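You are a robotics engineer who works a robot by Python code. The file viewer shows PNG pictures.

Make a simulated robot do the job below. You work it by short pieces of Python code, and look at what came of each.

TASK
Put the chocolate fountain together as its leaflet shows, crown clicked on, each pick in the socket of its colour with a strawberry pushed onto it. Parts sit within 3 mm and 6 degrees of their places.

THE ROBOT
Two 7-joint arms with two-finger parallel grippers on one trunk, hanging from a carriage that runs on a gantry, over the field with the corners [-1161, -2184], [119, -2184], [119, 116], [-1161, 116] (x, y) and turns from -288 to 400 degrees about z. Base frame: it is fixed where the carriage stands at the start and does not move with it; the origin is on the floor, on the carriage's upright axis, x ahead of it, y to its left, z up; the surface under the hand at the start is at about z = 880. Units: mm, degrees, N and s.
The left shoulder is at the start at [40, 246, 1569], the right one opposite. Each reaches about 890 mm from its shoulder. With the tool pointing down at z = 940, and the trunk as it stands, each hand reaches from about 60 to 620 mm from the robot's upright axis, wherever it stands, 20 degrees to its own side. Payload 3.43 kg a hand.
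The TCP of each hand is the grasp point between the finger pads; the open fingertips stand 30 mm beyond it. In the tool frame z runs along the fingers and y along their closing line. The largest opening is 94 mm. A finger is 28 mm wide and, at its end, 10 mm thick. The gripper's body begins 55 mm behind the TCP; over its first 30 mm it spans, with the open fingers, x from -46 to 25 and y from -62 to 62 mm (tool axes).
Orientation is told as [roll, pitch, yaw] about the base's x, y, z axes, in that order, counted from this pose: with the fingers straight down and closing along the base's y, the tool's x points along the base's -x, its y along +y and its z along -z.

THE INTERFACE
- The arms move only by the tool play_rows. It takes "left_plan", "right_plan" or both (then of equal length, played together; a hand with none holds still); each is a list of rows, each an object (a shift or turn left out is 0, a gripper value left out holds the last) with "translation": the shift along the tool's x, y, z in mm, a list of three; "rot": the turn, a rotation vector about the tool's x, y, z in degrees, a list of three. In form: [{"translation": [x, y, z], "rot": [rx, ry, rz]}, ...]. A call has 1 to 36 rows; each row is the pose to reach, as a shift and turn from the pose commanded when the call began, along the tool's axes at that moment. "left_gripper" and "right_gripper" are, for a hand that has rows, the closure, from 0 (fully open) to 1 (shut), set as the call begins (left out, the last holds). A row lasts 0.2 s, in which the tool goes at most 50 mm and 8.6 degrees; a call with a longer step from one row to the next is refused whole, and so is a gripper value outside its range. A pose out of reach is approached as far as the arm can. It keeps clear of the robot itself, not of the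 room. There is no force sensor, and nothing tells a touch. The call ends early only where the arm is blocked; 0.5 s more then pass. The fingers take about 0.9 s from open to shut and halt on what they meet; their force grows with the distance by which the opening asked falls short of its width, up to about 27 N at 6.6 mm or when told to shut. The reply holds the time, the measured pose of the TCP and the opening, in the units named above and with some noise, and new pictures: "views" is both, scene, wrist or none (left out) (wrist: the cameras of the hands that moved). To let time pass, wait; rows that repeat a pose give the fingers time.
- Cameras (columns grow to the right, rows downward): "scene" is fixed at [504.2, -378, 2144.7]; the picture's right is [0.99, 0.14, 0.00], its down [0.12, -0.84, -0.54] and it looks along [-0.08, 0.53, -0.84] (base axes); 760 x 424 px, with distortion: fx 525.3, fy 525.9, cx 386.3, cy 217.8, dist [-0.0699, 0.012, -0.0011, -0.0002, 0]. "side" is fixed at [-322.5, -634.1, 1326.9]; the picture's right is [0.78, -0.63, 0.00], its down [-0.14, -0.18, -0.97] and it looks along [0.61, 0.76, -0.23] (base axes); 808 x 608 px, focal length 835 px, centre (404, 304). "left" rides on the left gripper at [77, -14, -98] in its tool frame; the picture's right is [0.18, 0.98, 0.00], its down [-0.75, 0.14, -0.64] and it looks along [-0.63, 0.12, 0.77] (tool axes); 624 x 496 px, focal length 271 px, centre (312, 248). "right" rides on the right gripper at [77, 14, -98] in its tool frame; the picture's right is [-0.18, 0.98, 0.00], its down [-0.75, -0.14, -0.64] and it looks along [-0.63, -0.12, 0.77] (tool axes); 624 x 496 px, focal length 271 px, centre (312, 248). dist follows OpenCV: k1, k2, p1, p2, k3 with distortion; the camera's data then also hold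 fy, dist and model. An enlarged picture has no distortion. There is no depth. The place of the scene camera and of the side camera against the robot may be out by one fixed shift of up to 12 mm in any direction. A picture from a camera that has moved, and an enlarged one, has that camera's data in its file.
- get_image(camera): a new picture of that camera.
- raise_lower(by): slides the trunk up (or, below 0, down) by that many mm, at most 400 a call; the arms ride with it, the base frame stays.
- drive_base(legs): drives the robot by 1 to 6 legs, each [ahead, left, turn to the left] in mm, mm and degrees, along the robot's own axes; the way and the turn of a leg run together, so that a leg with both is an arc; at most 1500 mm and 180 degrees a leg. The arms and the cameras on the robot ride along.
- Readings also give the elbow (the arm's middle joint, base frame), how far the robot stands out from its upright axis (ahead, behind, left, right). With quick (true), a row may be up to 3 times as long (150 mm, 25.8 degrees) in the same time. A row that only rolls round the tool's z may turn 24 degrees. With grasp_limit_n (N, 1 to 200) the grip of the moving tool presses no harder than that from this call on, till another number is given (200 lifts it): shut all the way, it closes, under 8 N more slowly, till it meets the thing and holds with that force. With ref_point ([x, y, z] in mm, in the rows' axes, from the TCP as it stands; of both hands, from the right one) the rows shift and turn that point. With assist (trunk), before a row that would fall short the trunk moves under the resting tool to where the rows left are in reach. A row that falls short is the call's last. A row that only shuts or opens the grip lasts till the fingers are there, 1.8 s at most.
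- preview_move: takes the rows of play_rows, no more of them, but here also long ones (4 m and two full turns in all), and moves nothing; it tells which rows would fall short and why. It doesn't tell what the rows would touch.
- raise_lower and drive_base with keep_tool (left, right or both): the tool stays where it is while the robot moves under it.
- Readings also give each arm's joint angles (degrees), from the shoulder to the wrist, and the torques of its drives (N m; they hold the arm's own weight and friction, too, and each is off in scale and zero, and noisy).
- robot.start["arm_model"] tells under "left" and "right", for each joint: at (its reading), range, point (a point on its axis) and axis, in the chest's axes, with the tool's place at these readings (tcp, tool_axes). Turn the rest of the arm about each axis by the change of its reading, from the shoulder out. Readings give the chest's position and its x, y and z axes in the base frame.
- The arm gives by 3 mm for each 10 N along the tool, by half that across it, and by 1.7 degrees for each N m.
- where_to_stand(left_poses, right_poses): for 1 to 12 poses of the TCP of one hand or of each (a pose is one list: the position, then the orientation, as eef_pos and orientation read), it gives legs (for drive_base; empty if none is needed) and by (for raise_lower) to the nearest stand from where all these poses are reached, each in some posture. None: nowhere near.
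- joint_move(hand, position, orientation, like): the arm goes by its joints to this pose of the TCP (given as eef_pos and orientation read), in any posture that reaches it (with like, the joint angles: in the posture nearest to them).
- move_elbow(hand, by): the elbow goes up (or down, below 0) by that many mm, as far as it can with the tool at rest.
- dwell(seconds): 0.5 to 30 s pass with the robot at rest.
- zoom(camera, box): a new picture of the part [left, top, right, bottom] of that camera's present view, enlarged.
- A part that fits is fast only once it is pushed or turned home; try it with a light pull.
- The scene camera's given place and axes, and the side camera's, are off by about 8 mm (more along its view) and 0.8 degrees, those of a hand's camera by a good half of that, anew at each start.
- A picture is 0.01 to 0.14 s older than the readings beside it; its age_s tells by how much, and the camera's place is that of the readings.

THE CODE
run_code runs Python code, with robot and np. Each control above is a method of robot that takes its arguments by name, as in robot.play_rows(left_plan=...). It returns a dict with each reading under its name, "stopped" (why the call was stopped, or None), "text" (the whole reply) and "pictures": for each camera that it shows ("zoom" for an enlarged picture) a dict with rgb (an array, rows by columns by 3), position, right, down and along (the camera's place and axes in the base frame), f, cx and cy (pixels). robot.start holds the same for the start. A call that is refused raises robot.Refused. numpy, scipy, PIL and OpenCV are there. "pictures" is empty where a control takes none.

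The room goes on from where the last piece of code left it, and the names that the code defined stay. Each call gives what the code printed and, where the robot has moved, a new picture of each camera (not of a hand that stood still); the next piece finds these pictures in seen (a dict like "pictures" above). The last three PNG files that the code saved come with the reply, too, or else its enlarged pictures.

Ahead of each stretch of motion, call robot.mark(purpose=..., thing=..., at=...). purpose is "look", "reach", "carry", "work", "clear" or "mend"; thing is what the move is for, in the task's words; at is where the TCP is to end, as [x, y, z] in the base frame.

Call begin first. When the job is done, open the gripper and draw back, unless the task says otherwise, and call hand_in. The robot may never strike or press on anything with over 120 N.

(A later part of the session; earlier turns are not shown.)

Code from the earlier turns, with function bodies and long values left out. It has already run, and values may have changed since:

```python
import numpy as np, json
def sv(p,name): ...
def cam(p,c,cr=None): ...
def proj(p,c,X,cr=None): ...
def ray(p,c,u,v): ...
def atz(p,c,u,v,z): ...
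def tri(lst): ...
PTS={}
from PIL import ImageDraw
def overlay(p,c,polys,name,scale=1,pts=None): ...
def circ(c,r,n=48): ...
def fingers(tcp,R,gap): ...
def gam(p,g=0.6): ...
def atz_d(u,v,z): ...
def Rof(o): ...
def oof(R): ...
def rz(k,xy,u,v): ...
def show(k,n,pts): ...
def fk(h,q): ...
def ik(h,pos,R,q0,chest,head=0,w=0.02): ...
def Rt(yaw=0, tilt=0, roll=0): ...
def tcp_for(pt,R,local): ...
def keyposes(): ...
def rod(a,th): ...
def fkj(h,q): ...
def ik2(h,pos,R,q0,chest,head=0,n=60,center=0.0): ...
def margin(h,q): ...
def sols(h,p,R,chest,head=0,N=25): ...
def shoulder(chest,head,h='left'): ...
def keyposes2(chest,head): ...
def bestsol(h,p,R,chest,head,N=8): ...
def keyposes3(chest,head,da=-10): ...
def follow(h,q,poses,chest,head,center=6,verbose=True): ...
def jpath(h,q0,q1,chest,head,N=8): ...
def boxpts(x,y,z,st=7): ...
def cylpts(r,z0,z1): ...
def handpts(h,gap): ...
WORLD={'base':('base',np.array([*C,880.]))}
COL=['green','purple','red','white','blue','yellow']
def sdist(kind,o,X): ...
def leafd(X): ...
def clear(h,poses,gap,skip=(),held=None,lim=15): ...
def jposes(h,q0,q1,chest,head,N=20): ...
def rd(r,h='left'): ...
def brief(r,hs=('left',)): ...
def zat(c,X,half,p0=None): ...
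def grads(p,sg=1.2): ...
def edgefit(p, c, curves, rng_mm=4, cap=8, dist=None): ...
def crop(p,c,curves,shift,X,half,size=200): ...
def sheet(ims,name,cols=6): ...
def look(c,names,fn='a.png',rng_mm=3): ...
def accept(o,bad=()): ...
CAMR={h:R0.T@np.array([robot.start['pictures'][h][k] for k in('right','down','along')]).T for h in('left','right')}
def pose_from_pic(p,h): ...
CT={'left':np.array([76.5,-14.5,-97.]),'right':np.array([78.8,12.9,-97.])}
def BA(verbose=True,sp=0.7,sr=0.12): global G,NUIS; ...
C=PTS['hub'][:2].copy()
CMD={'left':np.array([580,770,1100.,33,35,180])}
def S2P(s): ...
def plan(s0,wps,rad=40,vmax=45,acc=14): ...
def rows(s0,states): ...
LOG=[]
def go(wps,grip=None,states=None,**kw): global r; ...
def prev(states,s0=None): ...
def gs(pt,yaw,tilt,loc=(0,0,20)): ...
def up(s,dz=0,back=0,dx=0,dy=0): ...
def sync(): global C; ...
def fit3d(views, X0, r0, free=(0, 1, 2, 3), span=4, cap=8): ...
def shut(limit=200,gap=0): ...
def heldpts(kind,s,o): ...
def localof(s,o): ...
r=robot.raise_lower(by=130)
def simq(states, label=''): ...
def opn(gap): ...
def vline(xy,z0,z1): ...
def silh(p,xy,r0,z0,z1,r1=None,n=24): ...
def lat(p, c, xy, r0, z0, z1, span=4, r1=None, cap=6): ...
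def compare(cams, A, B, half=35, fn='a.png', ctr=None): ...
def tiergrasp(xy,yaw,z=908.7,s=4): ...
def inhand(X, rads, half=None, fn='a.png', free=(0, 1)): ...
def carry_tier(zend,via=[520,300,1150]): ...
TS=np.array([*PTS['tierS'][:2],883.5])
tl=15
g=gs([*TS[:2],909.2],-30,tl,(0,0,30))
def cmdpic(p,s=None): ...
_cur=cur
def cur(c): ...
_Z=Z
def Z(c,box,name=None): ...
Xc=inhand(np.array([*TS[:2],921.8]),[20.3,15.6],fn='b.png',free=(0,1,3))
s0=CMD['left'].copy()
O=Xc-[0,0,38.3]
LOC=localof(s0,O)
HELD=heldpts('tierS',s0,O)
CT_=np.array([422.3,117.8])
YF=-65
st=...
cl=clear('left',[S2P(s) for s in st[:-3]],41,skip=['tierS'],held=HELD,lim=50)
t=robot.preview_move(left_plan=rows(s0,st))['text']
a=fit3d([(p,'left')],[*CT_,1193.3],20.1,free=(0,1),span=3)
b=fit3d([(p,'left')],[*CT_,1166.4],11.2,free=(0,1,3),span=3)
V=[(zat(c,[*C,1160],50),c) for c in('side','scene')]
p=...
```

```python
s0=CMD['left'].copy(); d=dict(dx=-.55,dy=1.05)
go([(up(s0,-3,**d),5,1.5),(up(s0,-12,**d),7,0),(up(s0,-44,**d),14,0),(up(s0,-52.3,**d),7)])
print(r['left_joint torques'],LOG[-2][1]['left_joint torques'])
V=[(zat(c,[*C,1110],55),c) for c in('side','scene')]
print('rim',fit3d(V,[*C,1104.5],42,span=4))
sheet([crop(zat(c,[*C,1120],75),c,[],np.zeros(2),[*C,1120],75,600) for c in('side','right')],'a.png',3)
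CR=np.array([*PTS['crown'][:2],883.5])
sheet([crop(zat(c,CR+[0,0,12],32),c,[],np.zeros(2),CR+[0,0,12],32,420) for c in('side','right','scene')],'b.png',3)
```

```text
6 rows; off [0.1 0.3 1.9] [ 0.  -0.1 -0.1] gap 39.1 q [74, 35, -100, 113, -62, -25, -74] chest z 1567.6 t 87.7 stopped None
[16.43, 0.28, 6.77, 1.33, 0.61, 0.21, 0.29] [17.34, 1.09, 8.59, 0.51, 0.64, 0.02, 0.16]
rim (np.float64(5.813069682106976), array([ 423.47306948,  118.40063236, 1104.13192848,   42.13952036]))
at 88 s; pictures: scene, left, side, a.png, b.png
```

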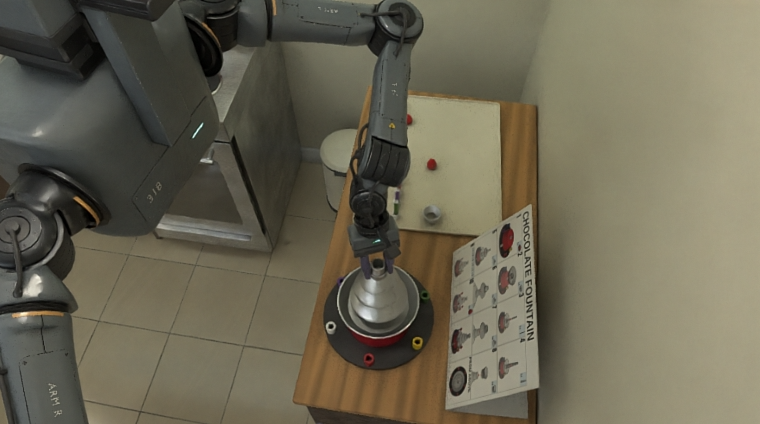

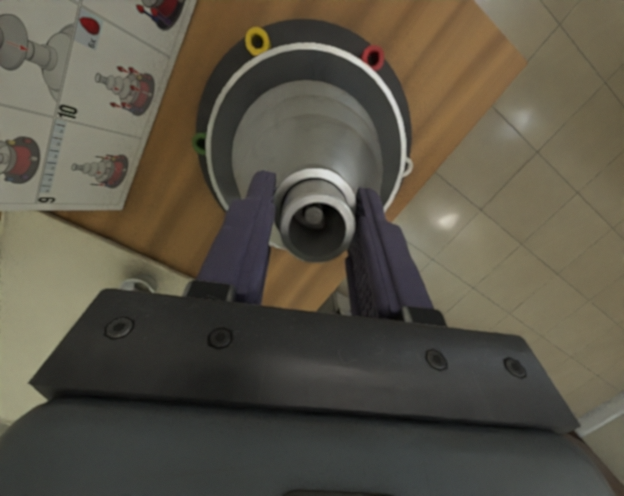

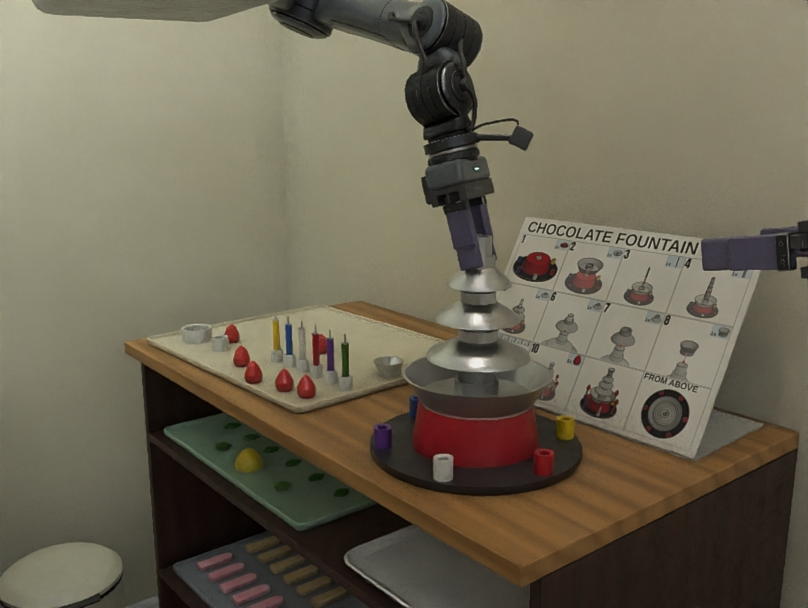

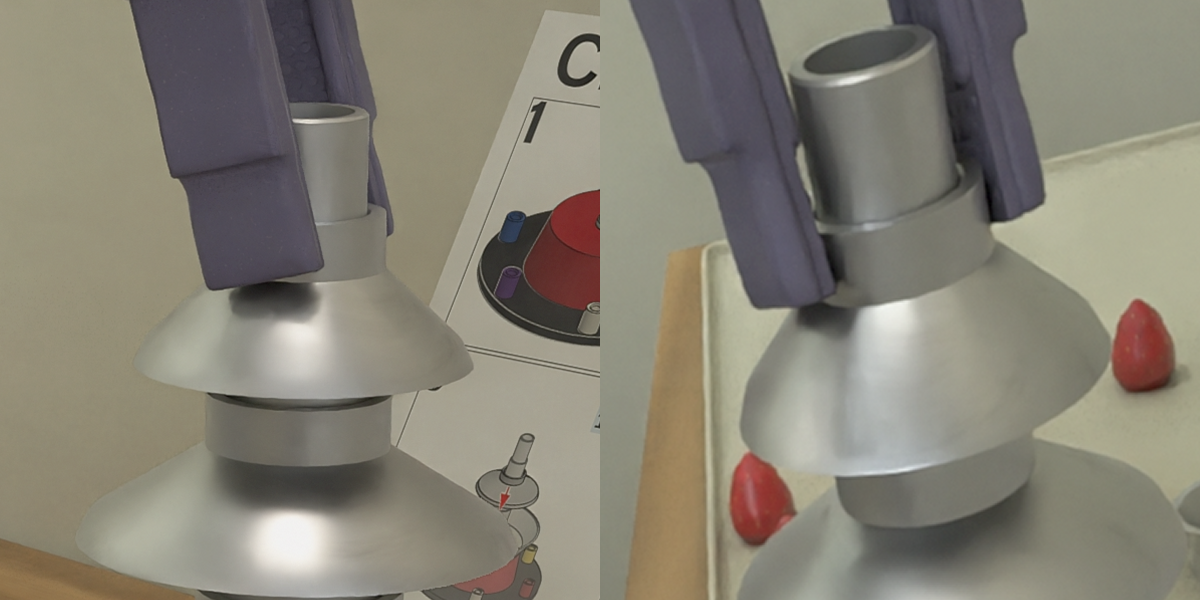

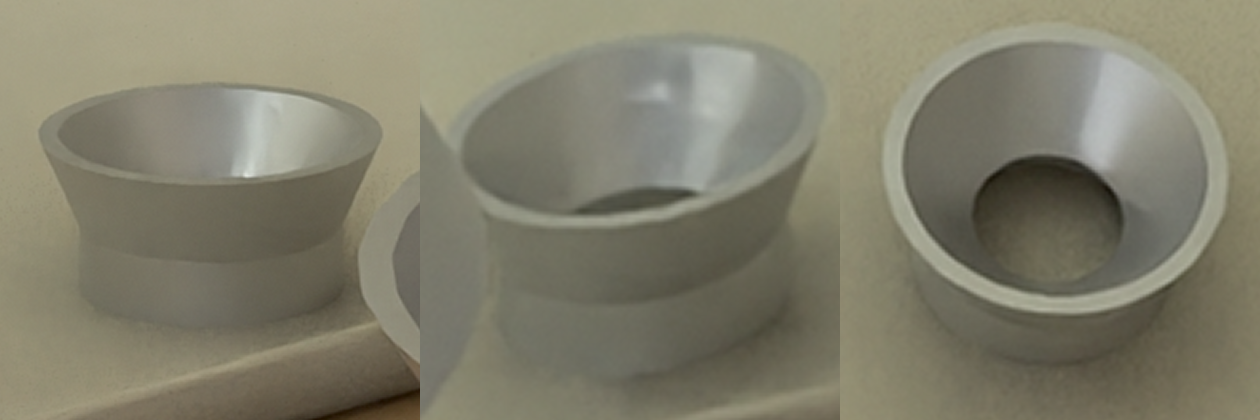

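```python
WORLD['tierS'][1][:]=[*CT_,1104.2]
robot.mark(purpose='clear',thing='small tier',at=up(CMD['left'],0,back=60)[:3].tolist())
opn(68)
s0=CMD['left'].copy()
for yw,tl in ((-65,0),(-65,10)):
    g=gs([*CR[:2],907.4],yw,tl,(0,0,18))
    st=plan(s0,[(up(s0,60,back=5),30,22),(up(s0,45,dx=45,dy=130),45,60),(up(g,100),45,50),(up(g,15),25,8),(g,12)])
    print(len(st),clear('left',[S2P(s) for s in st],68,lim=35)); simq(st); prev(st)
    LOC=localof(g,CR)
    st2=plan(g,[(up(g,110),40,60),(gs([480,270,1170],-65,tl,LOC),45,60),(gs([*CT_,1192],-65,tl,LOC),30,16),(gs([*CT_,1150],-65,tl,LOC),22)])
    simq(st+st2); prev(st+st2)
```

```text
1 rows; off [0.  0.1 1.3] [ 0.  -0.1 -0.1] gap 67.8 q [74, 35, -100, 113, -62, -25, -74] chest z 1567.5 t 88.5 stopped None
16 {('fing', 'tower'): (18.6, 0), ('fing', 'tierS'): (14.0, 0), ('fing', 'crown'): (8.4, 14), ('fing', 'tray'): (11.4, 15)}
 end q [  52.   41. -101.   56.  -45.   -4. -130.] margin 18 err 0.0
every row is in reach
 end q [  94.   19. -115.  107.  -66.   -4.  -59.] margin 9 err 0.0
every row is in reach
16 {('fing', 'tower'): (18.6, 0), ('fing', 'tierS'): (14.0, 0), ('fing', 'crown'): (8.4, 14), ('fing', 'tray'): (9.2, 15)}
 end q [  50.   47.  -99.   60.  -35.    2. -132.] margin 18 err 0.0
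every row is in reach
 end q [  87.   29. -108.  114.  -64.  -15.  -64.] margin 13 err 0.0
every row is in reach
at 89 s; pictures: scene, left, side
```

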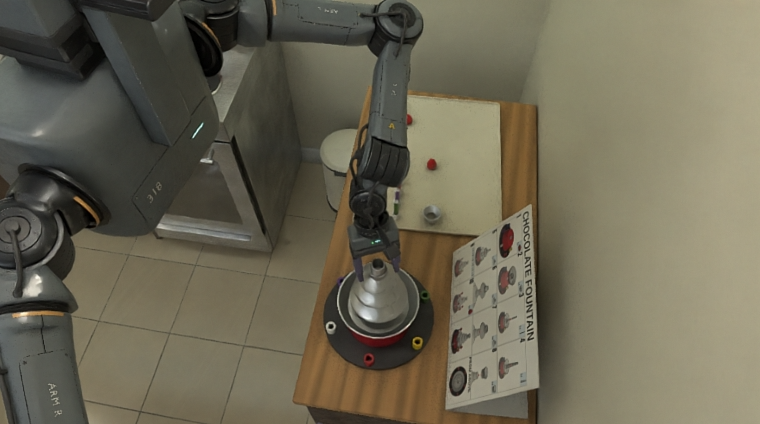

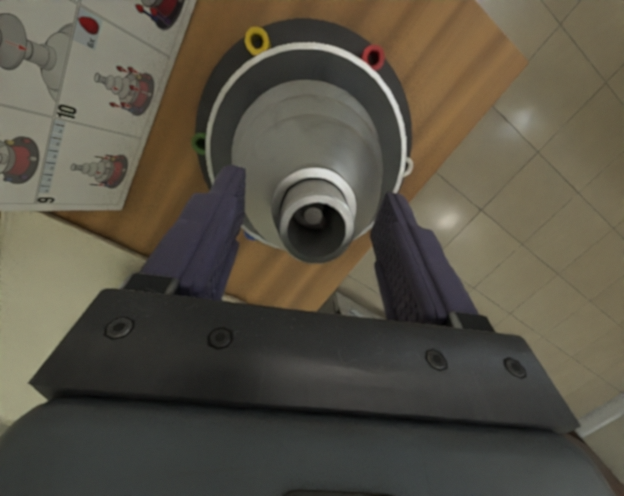

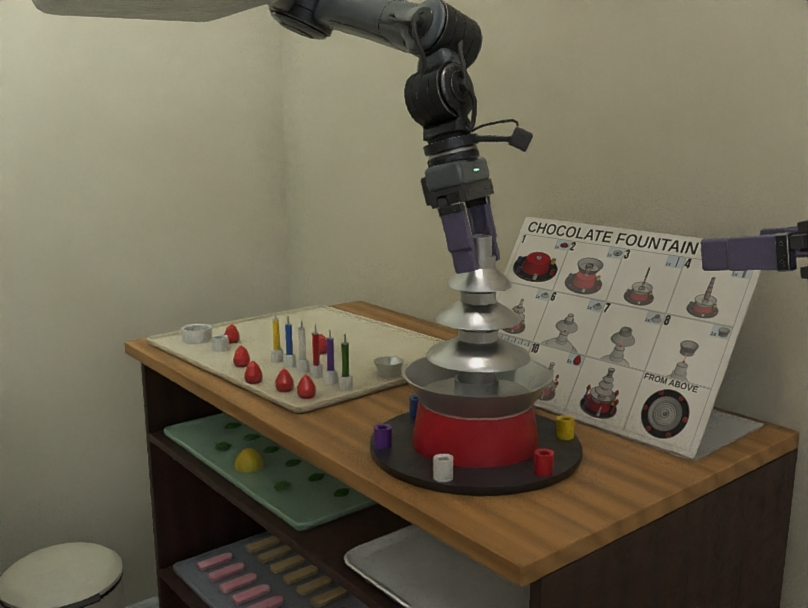

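```python
tl=0; g=gs([*CR[:2],907.4],-65,0,(0,0,18))
st=plan(s0,[(up(s0,60,back=5),30,22),(up(s0,45,dx=45,dy=130),45,60),(up(g,100),45,50),(up(g,15),25,8),(g,12)])
robot.mark(purpose='reach',thing='crown',at=g[:3].tolist())
go(None,states=st)
Xc=inhand(np.array([*CR[:2],907.4]),[26,22.8],free=(0,1,3))
sv(zat('side',[*CR[:2],905],50),'b.png')
```

```text
16 rows; off [ 0.6  0.1 -0.3] [-0.   0.1 -0.1] gap 67.8 q [57, 41, -111, 58, -41, 0, -124] chest z 1567.8 t 92.2 stopped None
fit [522.1 435.9 907.4  23.1] 6.9 from commanded pose [522.1 435.9 907.4] minus model [-0.1  0.7  0. ]
at 92 s; pictures: scene, left, side, a.png, b.png
```

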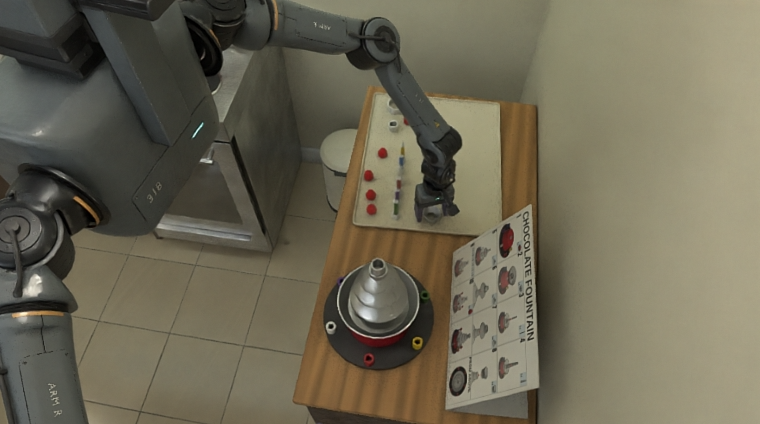

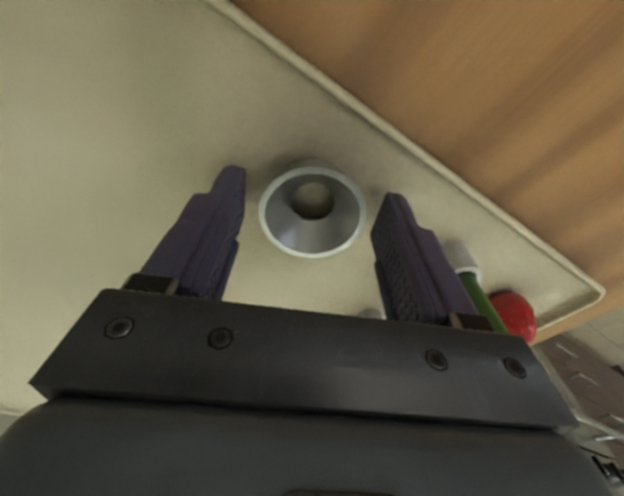

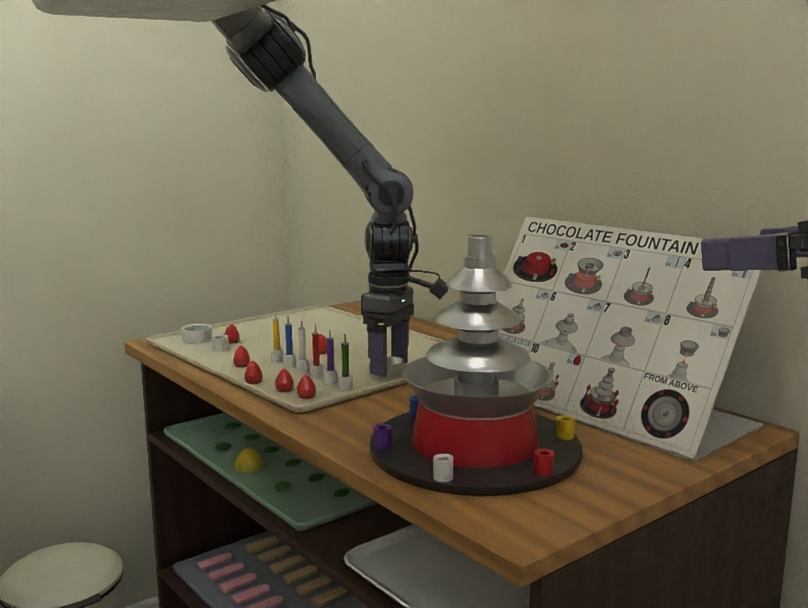

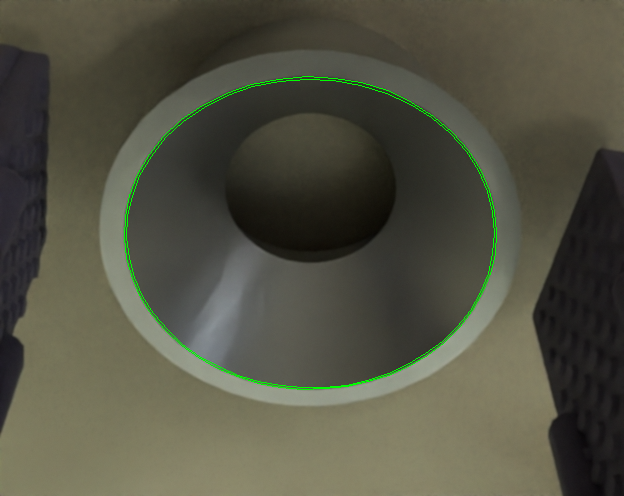

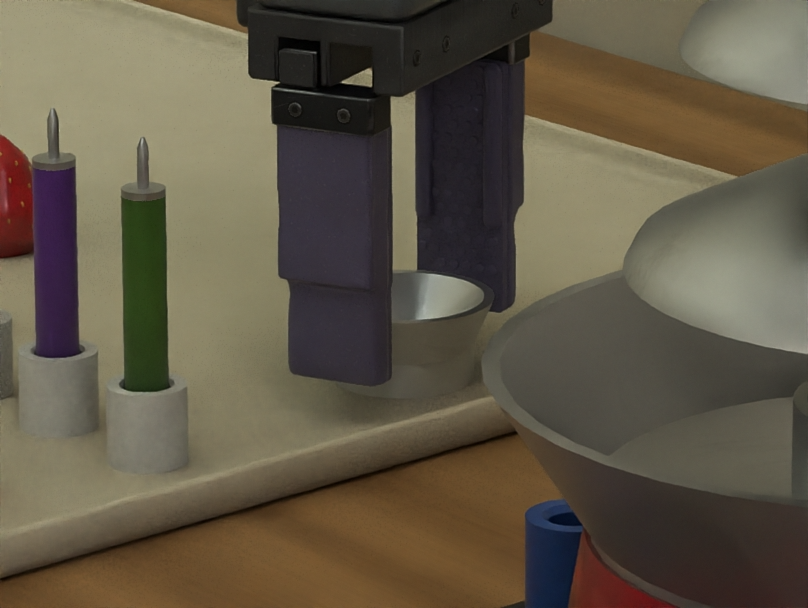

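```python
shut()
Xc=inhand(np.array([*CR[:2],907.4]),[23.1,26.1],fn='b.png',free=(0,1,3))
s0=CMD['left'].copy(); O=np.array([*(0.5*(Xc[:2]+CR[:2])),883.5]); LOC=localof(s0,O); HELD=heldpts('crown',s0,O)
CT_=np.array([421.9,118.6])
st=plan(s0,[(up(s0,20),18,0),(up(s0,130),40,60),(gs([470,250,1180],YF,0,LOC),45,60),(gs([*(CT_+[12,36]),1195],YF,0,LOC),45,20),(gs([*CT_,1195],YF,0,LOC),30,16),(gs([*CT_,1171],YF,0,LOC),18)])
cl=clear('left',[S2P(s) for s in st[:-2]],52,skip=['crown'],held=HELD,lim=50); print(len(st),cl); simq(st)
t=robot.preview_move(left_plan=rows(s0,st))['text']; print(t)
if t.startswith('every') and min(v[0] for v in cl.values())>10 and 47<r['left_finger_gap']<54:
    robot.mark(purpose='carry',thing='crown',at=gs([*CT_,1166],YF,0,LOC)[:3].tolist())
    go(None,states=st)
    x=compare(['side','right'],(CT_,20.4,1172,1179),(CT_,15,1147,1162),half=40,ctr=[*CT_,1172])
    sv(zat('left',[*CT_,1185],36),'c.png')
```

```text
1 rows; off [ 0.9  0.6 -0.6] [ 0.   0.  -0.1] gap 50.1 q [57, 41, -111, 57, -41, 0, -124] chest z 1567.8 t 93.3 stopped None
fit [522.1 435.4 907.4  23.1] 6.0 from commanded pose [522.1 435.4 907.4] minus model [-0.1  0.2  0. ]
15 {('fing', 'tray'): (26.6, 0), ('fing', 'p_green'): (48.8, 0), ('body', 'p_green'): (45.9, 0), ('held', 'tray'): (14.7, 0), ('fing', 'tower'): (39.5, 11), ('held', 'tower'): (28.5, 12)}
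 end q [  96.   20. -114.  109.  -67.   -1.  -57.] margin 9 err 0.0
every row is in reach
15 rows; off [ 0.5 -0.4  0.2] [ 0.   0.  -0.1] gap 50.1 q [95, 20, -113, 109, -69, -2, -58] chest z 1567.1 t 96.8 stopped None
side: held 1.6 (r 20.1, s 3.6) target 1.3 (r 15.0, s 3.6) dir [ 0.71 -0.7 ]
right: held 2.4 (r 19.9, s 6.1) target 2.1 (r 15.0, s 5.9) dir [1.   0.05]
offset [ 0.31 -0.12] res [0. 0.]
at 97 s; pictures: scene, left, side, b.png, a.png, c.png
```

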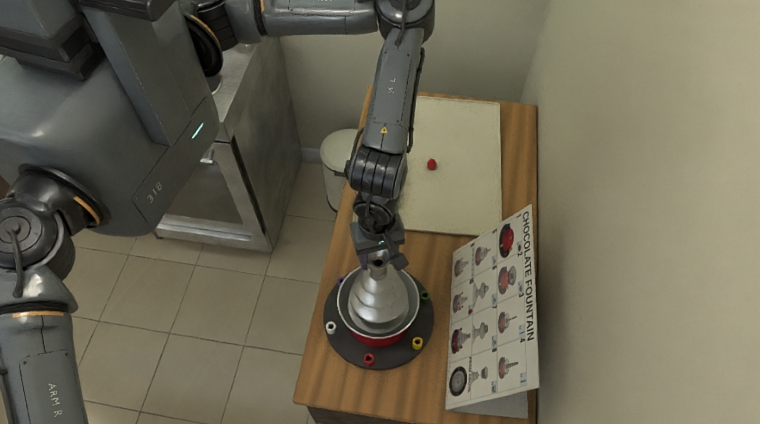

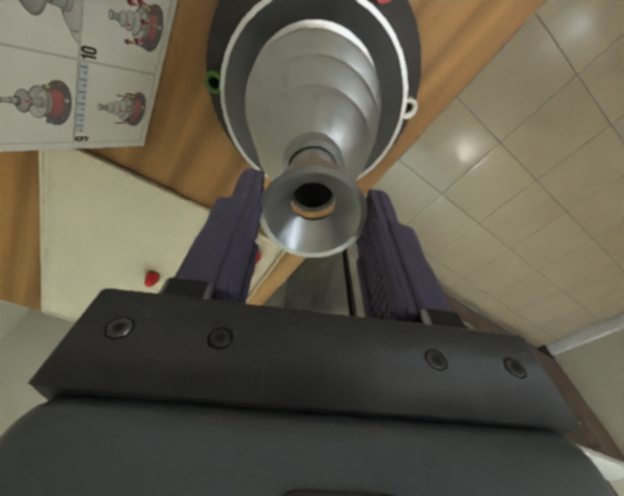

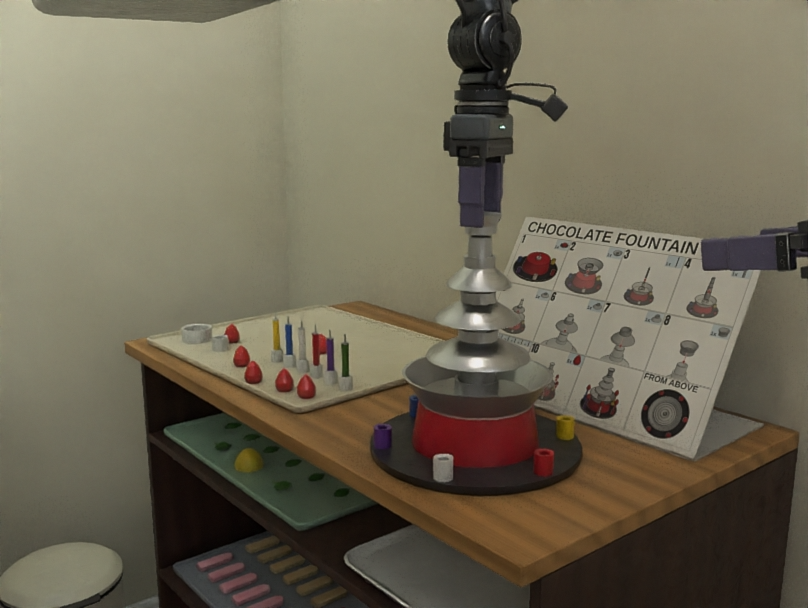

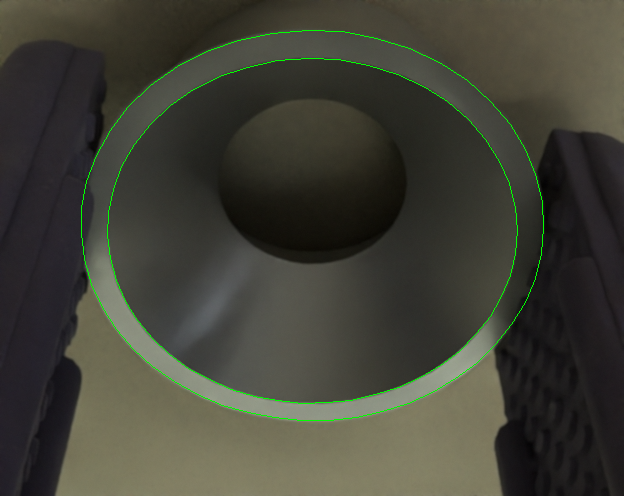

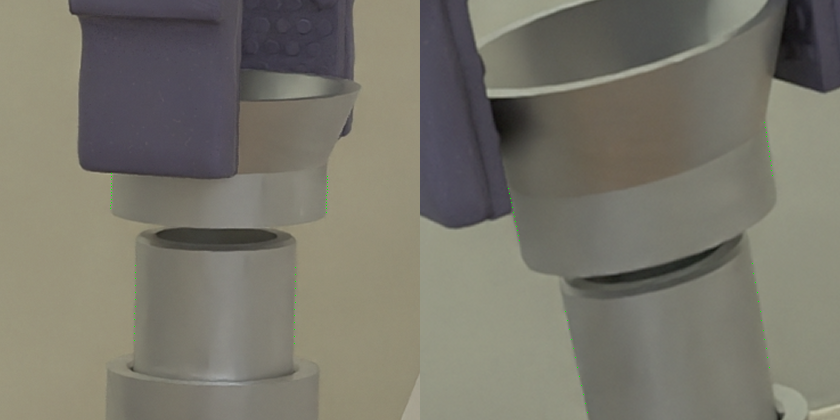

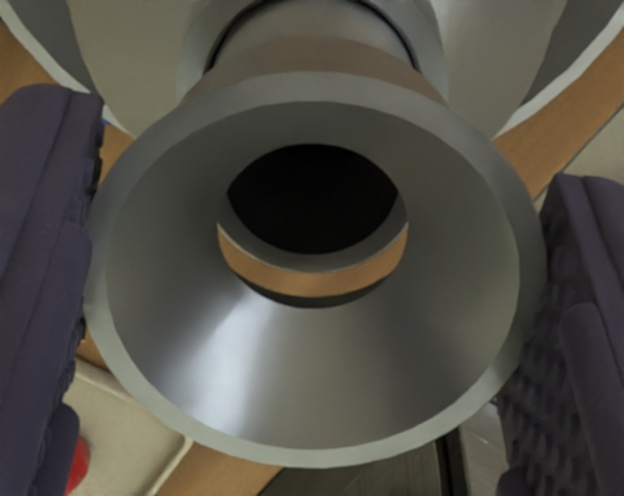

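```python
def sidecrop(X,half=40,size=420,c='side'):
    im=crop(zat(c,X,half),c,[],np.zeros(2),X,half,size); d=ImageDraw.Draw(im)
    p=zat(c,X,half); sc=p['f']/np.linalg.norm(np.array(X)-p['position']); u,v=proj(p,c,np.array(X,float))
    for z in range(int(np.ceil((X[2]-half)/10)*10),int(X[2]+half),10):
        q=(proj(p,c,np.array([X[0],X[1],z]))-[u,v])*size/(2*half*sc)+size/2
        d.line([(size-14,q[1]),(size,q[1])],fill=(0,255,0)); d.text((size-44,q[1]-5),str(z),fill=(0,255,0))
    return im
XT=[*CT_,1165]; ims=[sidecrop(XT)]; T0=np.array(r['left_joint torques'])
def force(T,T0):
    q=np.array(r['left_joint angles']); _,_,_,J=fkj('left',q); Jv=J[:3]/1000
    f=np.linalg.lstsq(Jv.T,-(np.array(T)-T0),rcond=None)[0]; return (rod(np.array([0,0,1.]),np.radians(-9.9))@f).round(1)
s0=CMD['left'].copy(); d=dict(dx=-.25,dy=.1)
robot.mark(purpose='work',thing='crown',at=up(s0,-15)[:3].tolist())
go([(up(s0,-3,**d),4,1),(up(s0,-21,**d),4.5)])
print('force on hand',force(r['left_joint torques'],T0))
ims.append(sidecrop(XT)); ims.append(sidecrop(XT,c='right')); sheet(ims,'a.png',3)
sv(zat('left',[*CT_,1172],36),'c.png')
```

```text
5 rows; off [ 2.  -2.4  7.9] [-0.1 -0.  -0.1] gap 50.1 q [94, 20, -114, 108, -68, -3, -59] chest z 1567.5 t 98.0 stopped None
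force on hand [-2.   0.4 13.3]
at 98 s; pictures: scene, left, side, a.png, c.png
```

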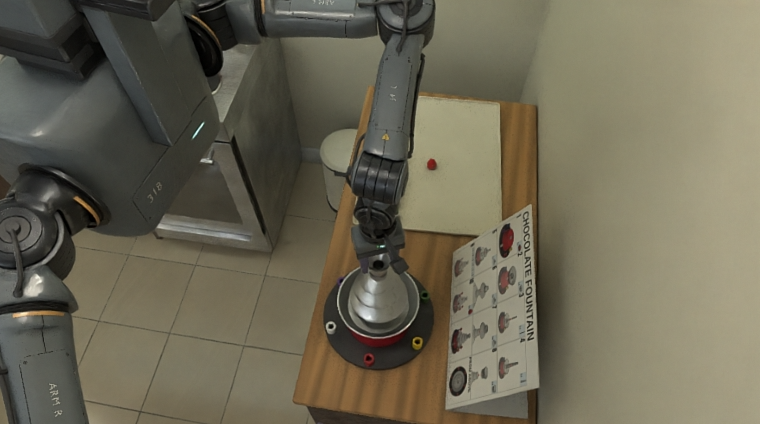

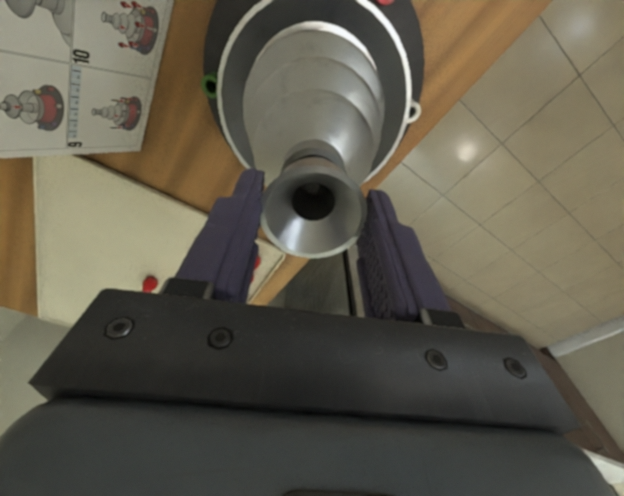

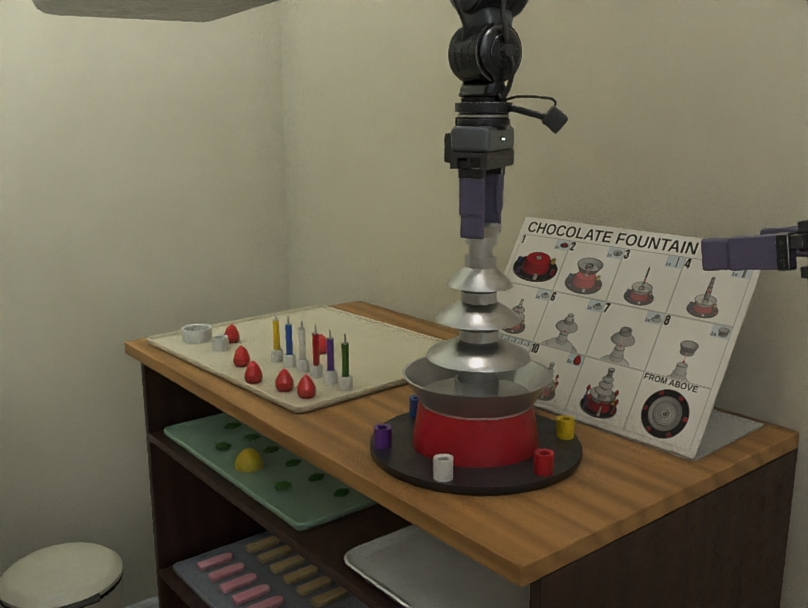

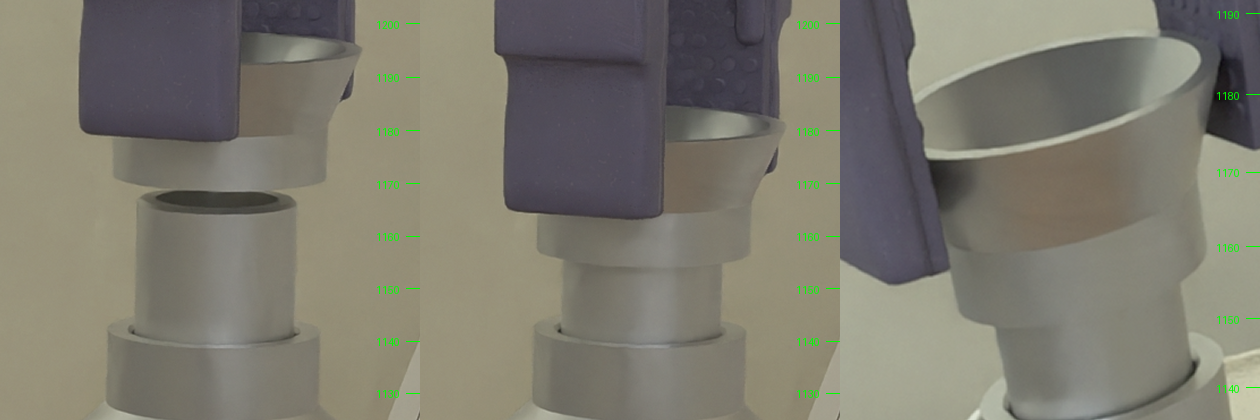

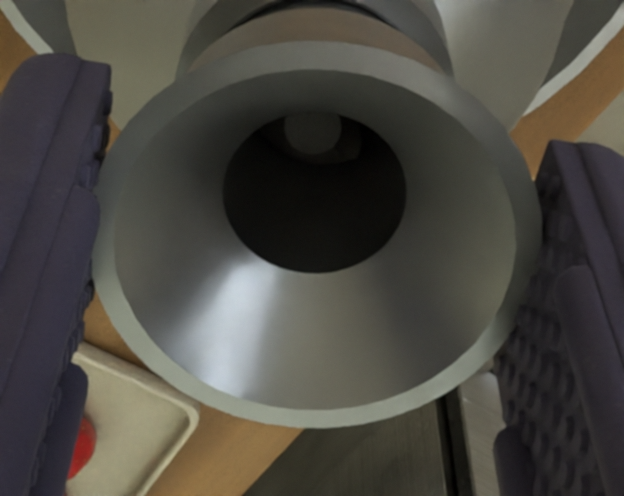

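```python
sp=CMD['left'].copy()
go([(up(sp,9.0),4.5)])
print('force on hand',force(r['left_joint torques'],T0))
ims=[ims[1],sidecrop(XT),sidecrop([*CT_,985])]; sheet(ims,'a.png',3)
```

```text
2 rows; off [ 0.1 -0.1 -1.8] [-0.  -0.1 -0.1] gap 50.1 q [94, 20, -113, 108, -68, -3, -59] chest z 1566.5 t 98.5 stopped None
force on hand [-0.1 -0.1 -7.5]
at 99 s; pictures: scene, side, a.png
```

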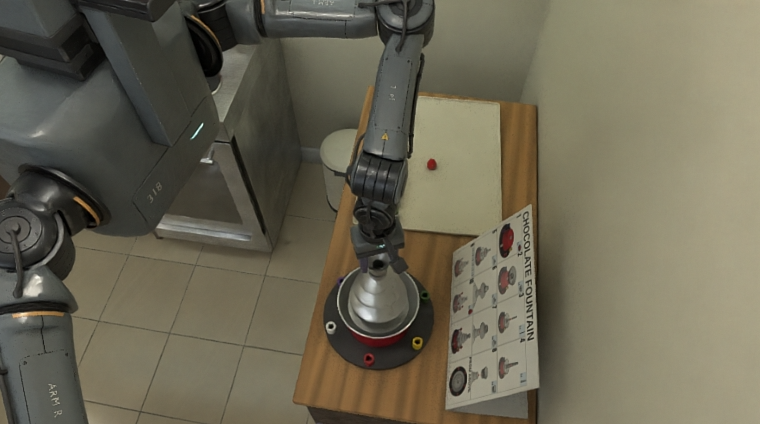

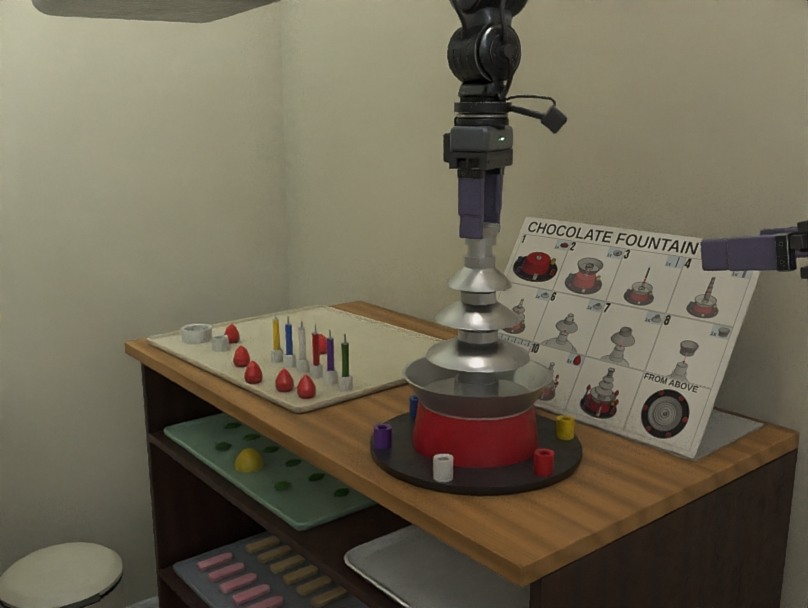

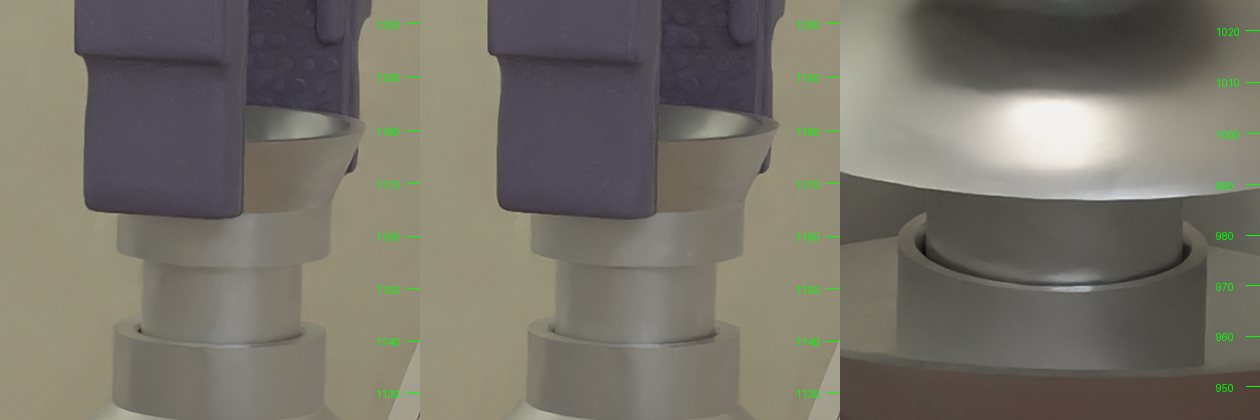

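```python
WORLD['crown'][1][:]=[*CT_,1157]
robot.mark(purpose='clear',thing='crown',at=up(CMD['left'],45)[:3].tolist())
s1=up(CMD['left'],-2); go(None,grip=66,states=[s1,s1])
def armsim(states,label='',center=6,q0=None):
    q=np.array(r['left_joint angles']) if q0 is None else q0; chest=np.array(r['chest position']); mm=99;me=0;dmin=(999,)
    for i,s in enumerate(states):
        q,e,pts=ik2('left',*S2P(s),q,chest,-9.9,n=14,center=center); mm=min(mm,margin('left',q)); me=max(me,e)
        X=np.concatenate([np.linspace(pts[1],pts[3],12),np.linspace(pts[3],pts[4],15),np.linspace(pts[4],pts[5],5)])
        for n in('crown','tierS','tierM'):
            dd=sdist(WORLD[n][0],WORLD[n][1],X).min()-55
            if dd<dmin[0]: dmin=(round(dd),n,i)
        dd=leafd(X).min()-55
        if dd<dmin[0]: dmin=(round(dd),'leaf',i)
    print(label,'end q',q.round(),'elbow',pts[3].round(),'margin',round(mm),'err',round(me,1),'arm clearance',dmin); return q
SK={c:PTS['sock_'+c].copy() for c in COL}; PK={c:np.array([*PTS['cap_'+c][:2],883.5]) for c in COL}
AZ={c:float(np.degrees(np.arctan2(*(SK[c][:2]-C)[::-1]))) for c in COL}; print(AZ,{c:round(np.linalg.norm(SK[c][:2]-C),1) for c in COL})
def TD(x,y,z,yaw): return np.array([x,y,z,yaw,0,180.])
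def polar(az,R): return C+R*np.array([np.cos(np.radians(az)),np.sin(np.radians(az))])
ZG=967.   # TCP height for gripping a pick: tips 24 mm below the cap
ZC=1080.  # TCP height while carrying a pick
ROUTE=dict(
 red=[(*polar(135,215),-90),(*polar(205,190),-90),(*polar(250,155),-91)],
 white=[(*polar(135,205),-105),(*polar(185,165),-140)],
 yellow=[(*polar(50,200),-5),(*polar(0,160),-15)],
 green=[(*polar(50,185),AZ['green'])],
 blue=[],purple=[(*polar(125,185),135)])
YP=dict(red=-90,white=-90,yellow=-15,green=AZ['green'],blue=AZ['blue'],purple=110)
def carry_pick(c,s0,zend=916.7+4+ZG-883.5,xy=None):
    xy=SK[c][:2] if xy is None else xy
    return plan(s0,[(up(s0,26),16,0),(TD(*s0[:2],ZC+5,s0[3]),40,35)]+[(TD(x,y,ZC,yw),45,70) for x,y,yw in ROUTE[c]]+[(TD(*xy,ZC-15 if ROUTE[c] else ZC,AZ[c]),45,22),(TD(*xy,zend,AZ[c]),25)])
s0=CMD['left'].copy(); g=TD(*PK['red'][:2],ZG,-90)
st=plan(s0,[(up(s0,45),25,20),(up(s0,30,dy=190),45,70),(up(g,85),45,40),(up(g,45),25)])
print(len(st),clear('left',[S2P(s) for s in st],66,lim=30)); q=armsim(st); prev(st)
for c in ['red','white','yellow','green','blue','purple']:
    g=TD(*PK[c][:2],ZG,YP[c]); s2=carry_pick(c,g)
    qq=bestsol('left',*S2P(g),np.array(r['chest position']),-9.9)[0] if c!='red' else q
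    print(c,len(s2),clear('left',[S2P(s) for s in s2[2:]],24,skip=['p_'+c,'h_'+c],held=heldpts('pick',g,PK[c]),lim=22)); armsim([g]+s2,c,q0=qq)
```

```text
2 rows; off [ 0.3 -0.6  0.5] [-0.  -0.1 -0.1] gap 66.0 q [94, 20, -113, 108, -68, -3, -59] chest z 1566.9 t 99.6 stopped None
{'green': 28.46227379714366, 'purple': 148.44602336746308, 'red': -91.46034467008299, 'white': -151.5405283201931, 'blue': 88.43435422961902, 'yellow': -31.49238811999517} {'green': np.float64(124.2), 'purple': np.float64(124.3), 'red': np.float64(124.1), 'white': np.float64(124.2), 'blue': np.float64(124.3), 'yellow': np.float64(124.3)}
14 {('fing', 'tower'): (25.7, 0), ('fing', 'crown'): (8.2, 0)}
 end q [  56.   69. -102.   94.  -46.  -14. -150.] elbow [ 261.  632. 1478.] margin 14 err 0.0 arm clearance (169, 'crown', 0)
every row is in reach
red 22 {('held', 'bowl'): (20.2, 17), ('fing', 'bowl'): (12.8, 19), ('held', 's_red'): (2.7, 19)}
red end q [  62.   -5. -108.   58.  -63.  -16. -109.] elbow [ 370.  243. 1403.] margin 10 err 0.0 arm clearance (44, 'crown', 22)
white 20 {('held', 'bowl'): (20.3, 17), ('fing', 'bowl'): (12.8, 16), ('held', 's_white'): (2.7, 17)}
white end q [ -3.   3. -41.  94.  -7. -90.  87.] elbow [  95.  347. 1227.] margin 6 err 0.0 arm clearance (44, 'crown', 20)
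yellow 21 {('held', 'bowl'): (20.5, 18), ('fing', 'bowl'): (13.0, 18), ('held', 's_yellow'): (2.7, 18)}
yellow end q [  62.   -3. -100.   38.  -63.  -11.  -71.] elbow [ 374.  253. 1404.] margin 14 err 0.0 arm clearance (45, 'crown', 21)
green 14 {('fing', 'p_purple'): (18.0, 0), ('held', 'bowl'): (20.3, 11), ('fing', 'bowl'): (12.9, 11), ('held', 's_green'): (2.7, 11)}
green end q [ 62.  20. -97.  62. -62. -15. -12.] elbow [ 390.  385. 1406.] margin 15 err 0.0 arm clearance (45, 'crown', 14)
blue 15 {('held', 'bowl'): (20.4, 12), ('fing', 'bowl'): (12.9, 11), ('held', 's_blue'): (2.7, 12)}
blue end q [ 55.  38. -96.  91. -61. -28.  56.] elbow [ 353.  490. 1399.] margin 12 err 0.0 arm clearance (45, 'crown', 15)
purple 14 {('held', 'bowl'): (20.5, 11), ('fing', 'bowl'): (13.0, 10), ('held', 's_purple'): (2.7, 11)}
purple end q [ 48.  32. -96. 102. -67. -40. 132.] elbow [ 339.  461. 1360.] margin 10 err 0.0 arm clearance (38, 'crown', 14)
at 100 s; pictures: scene, left, side
```

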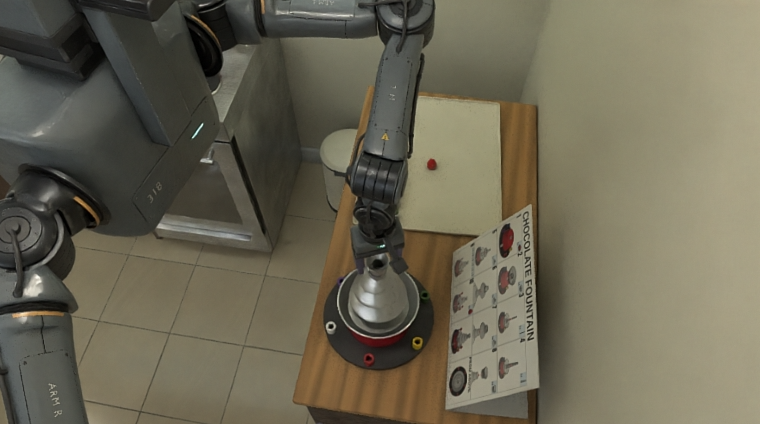

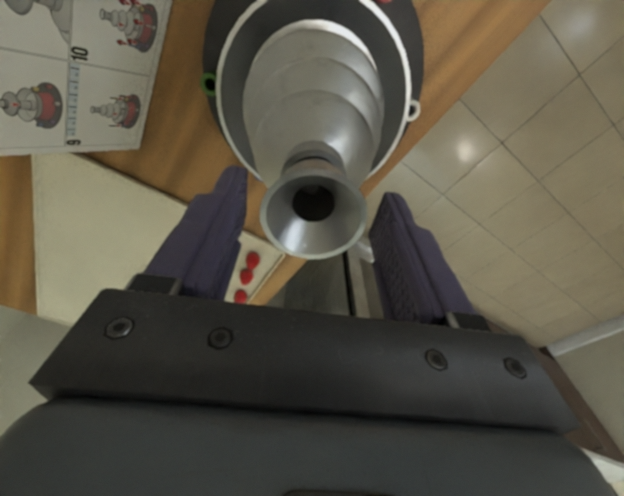

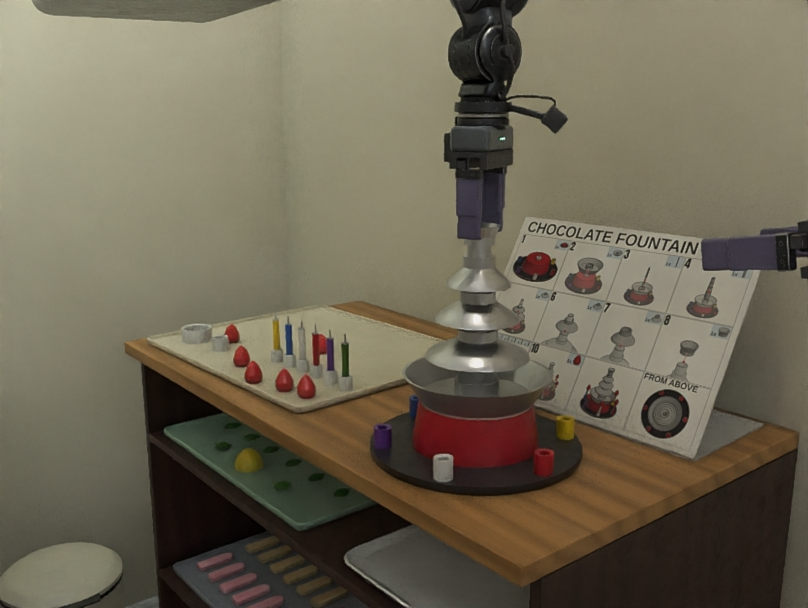

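```python
YP['red']=YP['white']=-72
g=TD(*PK['red'][:2],ZG,YP['red'])
st=plan(s0,[(up(s0,45),25,20),(up(s0,30,dy=190),45,70),(up(g,95),45,40),(up(g,48),25)])
robot.mark(purpose='reach',thing='red pick',at=g[:3].tolist())
go(None,states=st)
def seepick(c,fn='a.png'):
    X=np.array([*PK[c][:2],960.8]); p=zat('left',X-[0,0,22],42)
    s,v=fit3d([(p,'left')],X,6,free=(0,1),span=2.5)
    o1,nn,s1,r1=lat(p,'left',X,5.9,940,957,3); o2,_,s2,r2=lat(p,'left',X,5.9,909,925,3)
    print(c,'cap',(v[:2]-X[:2]).round(1),round(s,1),'| sideways top',round(o1,1),'low',round(o2,1),'dir',nn.round(2))
    overlay(p,'left',[circ(v[:3],6),circ([*v[:2],904.7],11),vline(v,960.8,975.2)],fn); return v[:2]
xy=seepick('red')
sv(zat('side',[*CT_,1150],45),'b.png')
```

```text
14 rows; off [ 0.2 -0.5 -0.5] [ 0.   0.2 -0.2] gap 66.0 q [70, 67, -122, 94, -40, -11, -128] chest z 1568.6 t 102.7 stopped None
red cap [-0.2  0.4] 4.2 | sideways top 0.1 low 0.2 dir [0.88 0.48]
at 103 s; pictures: scene, left, side, a.png, b.png
```

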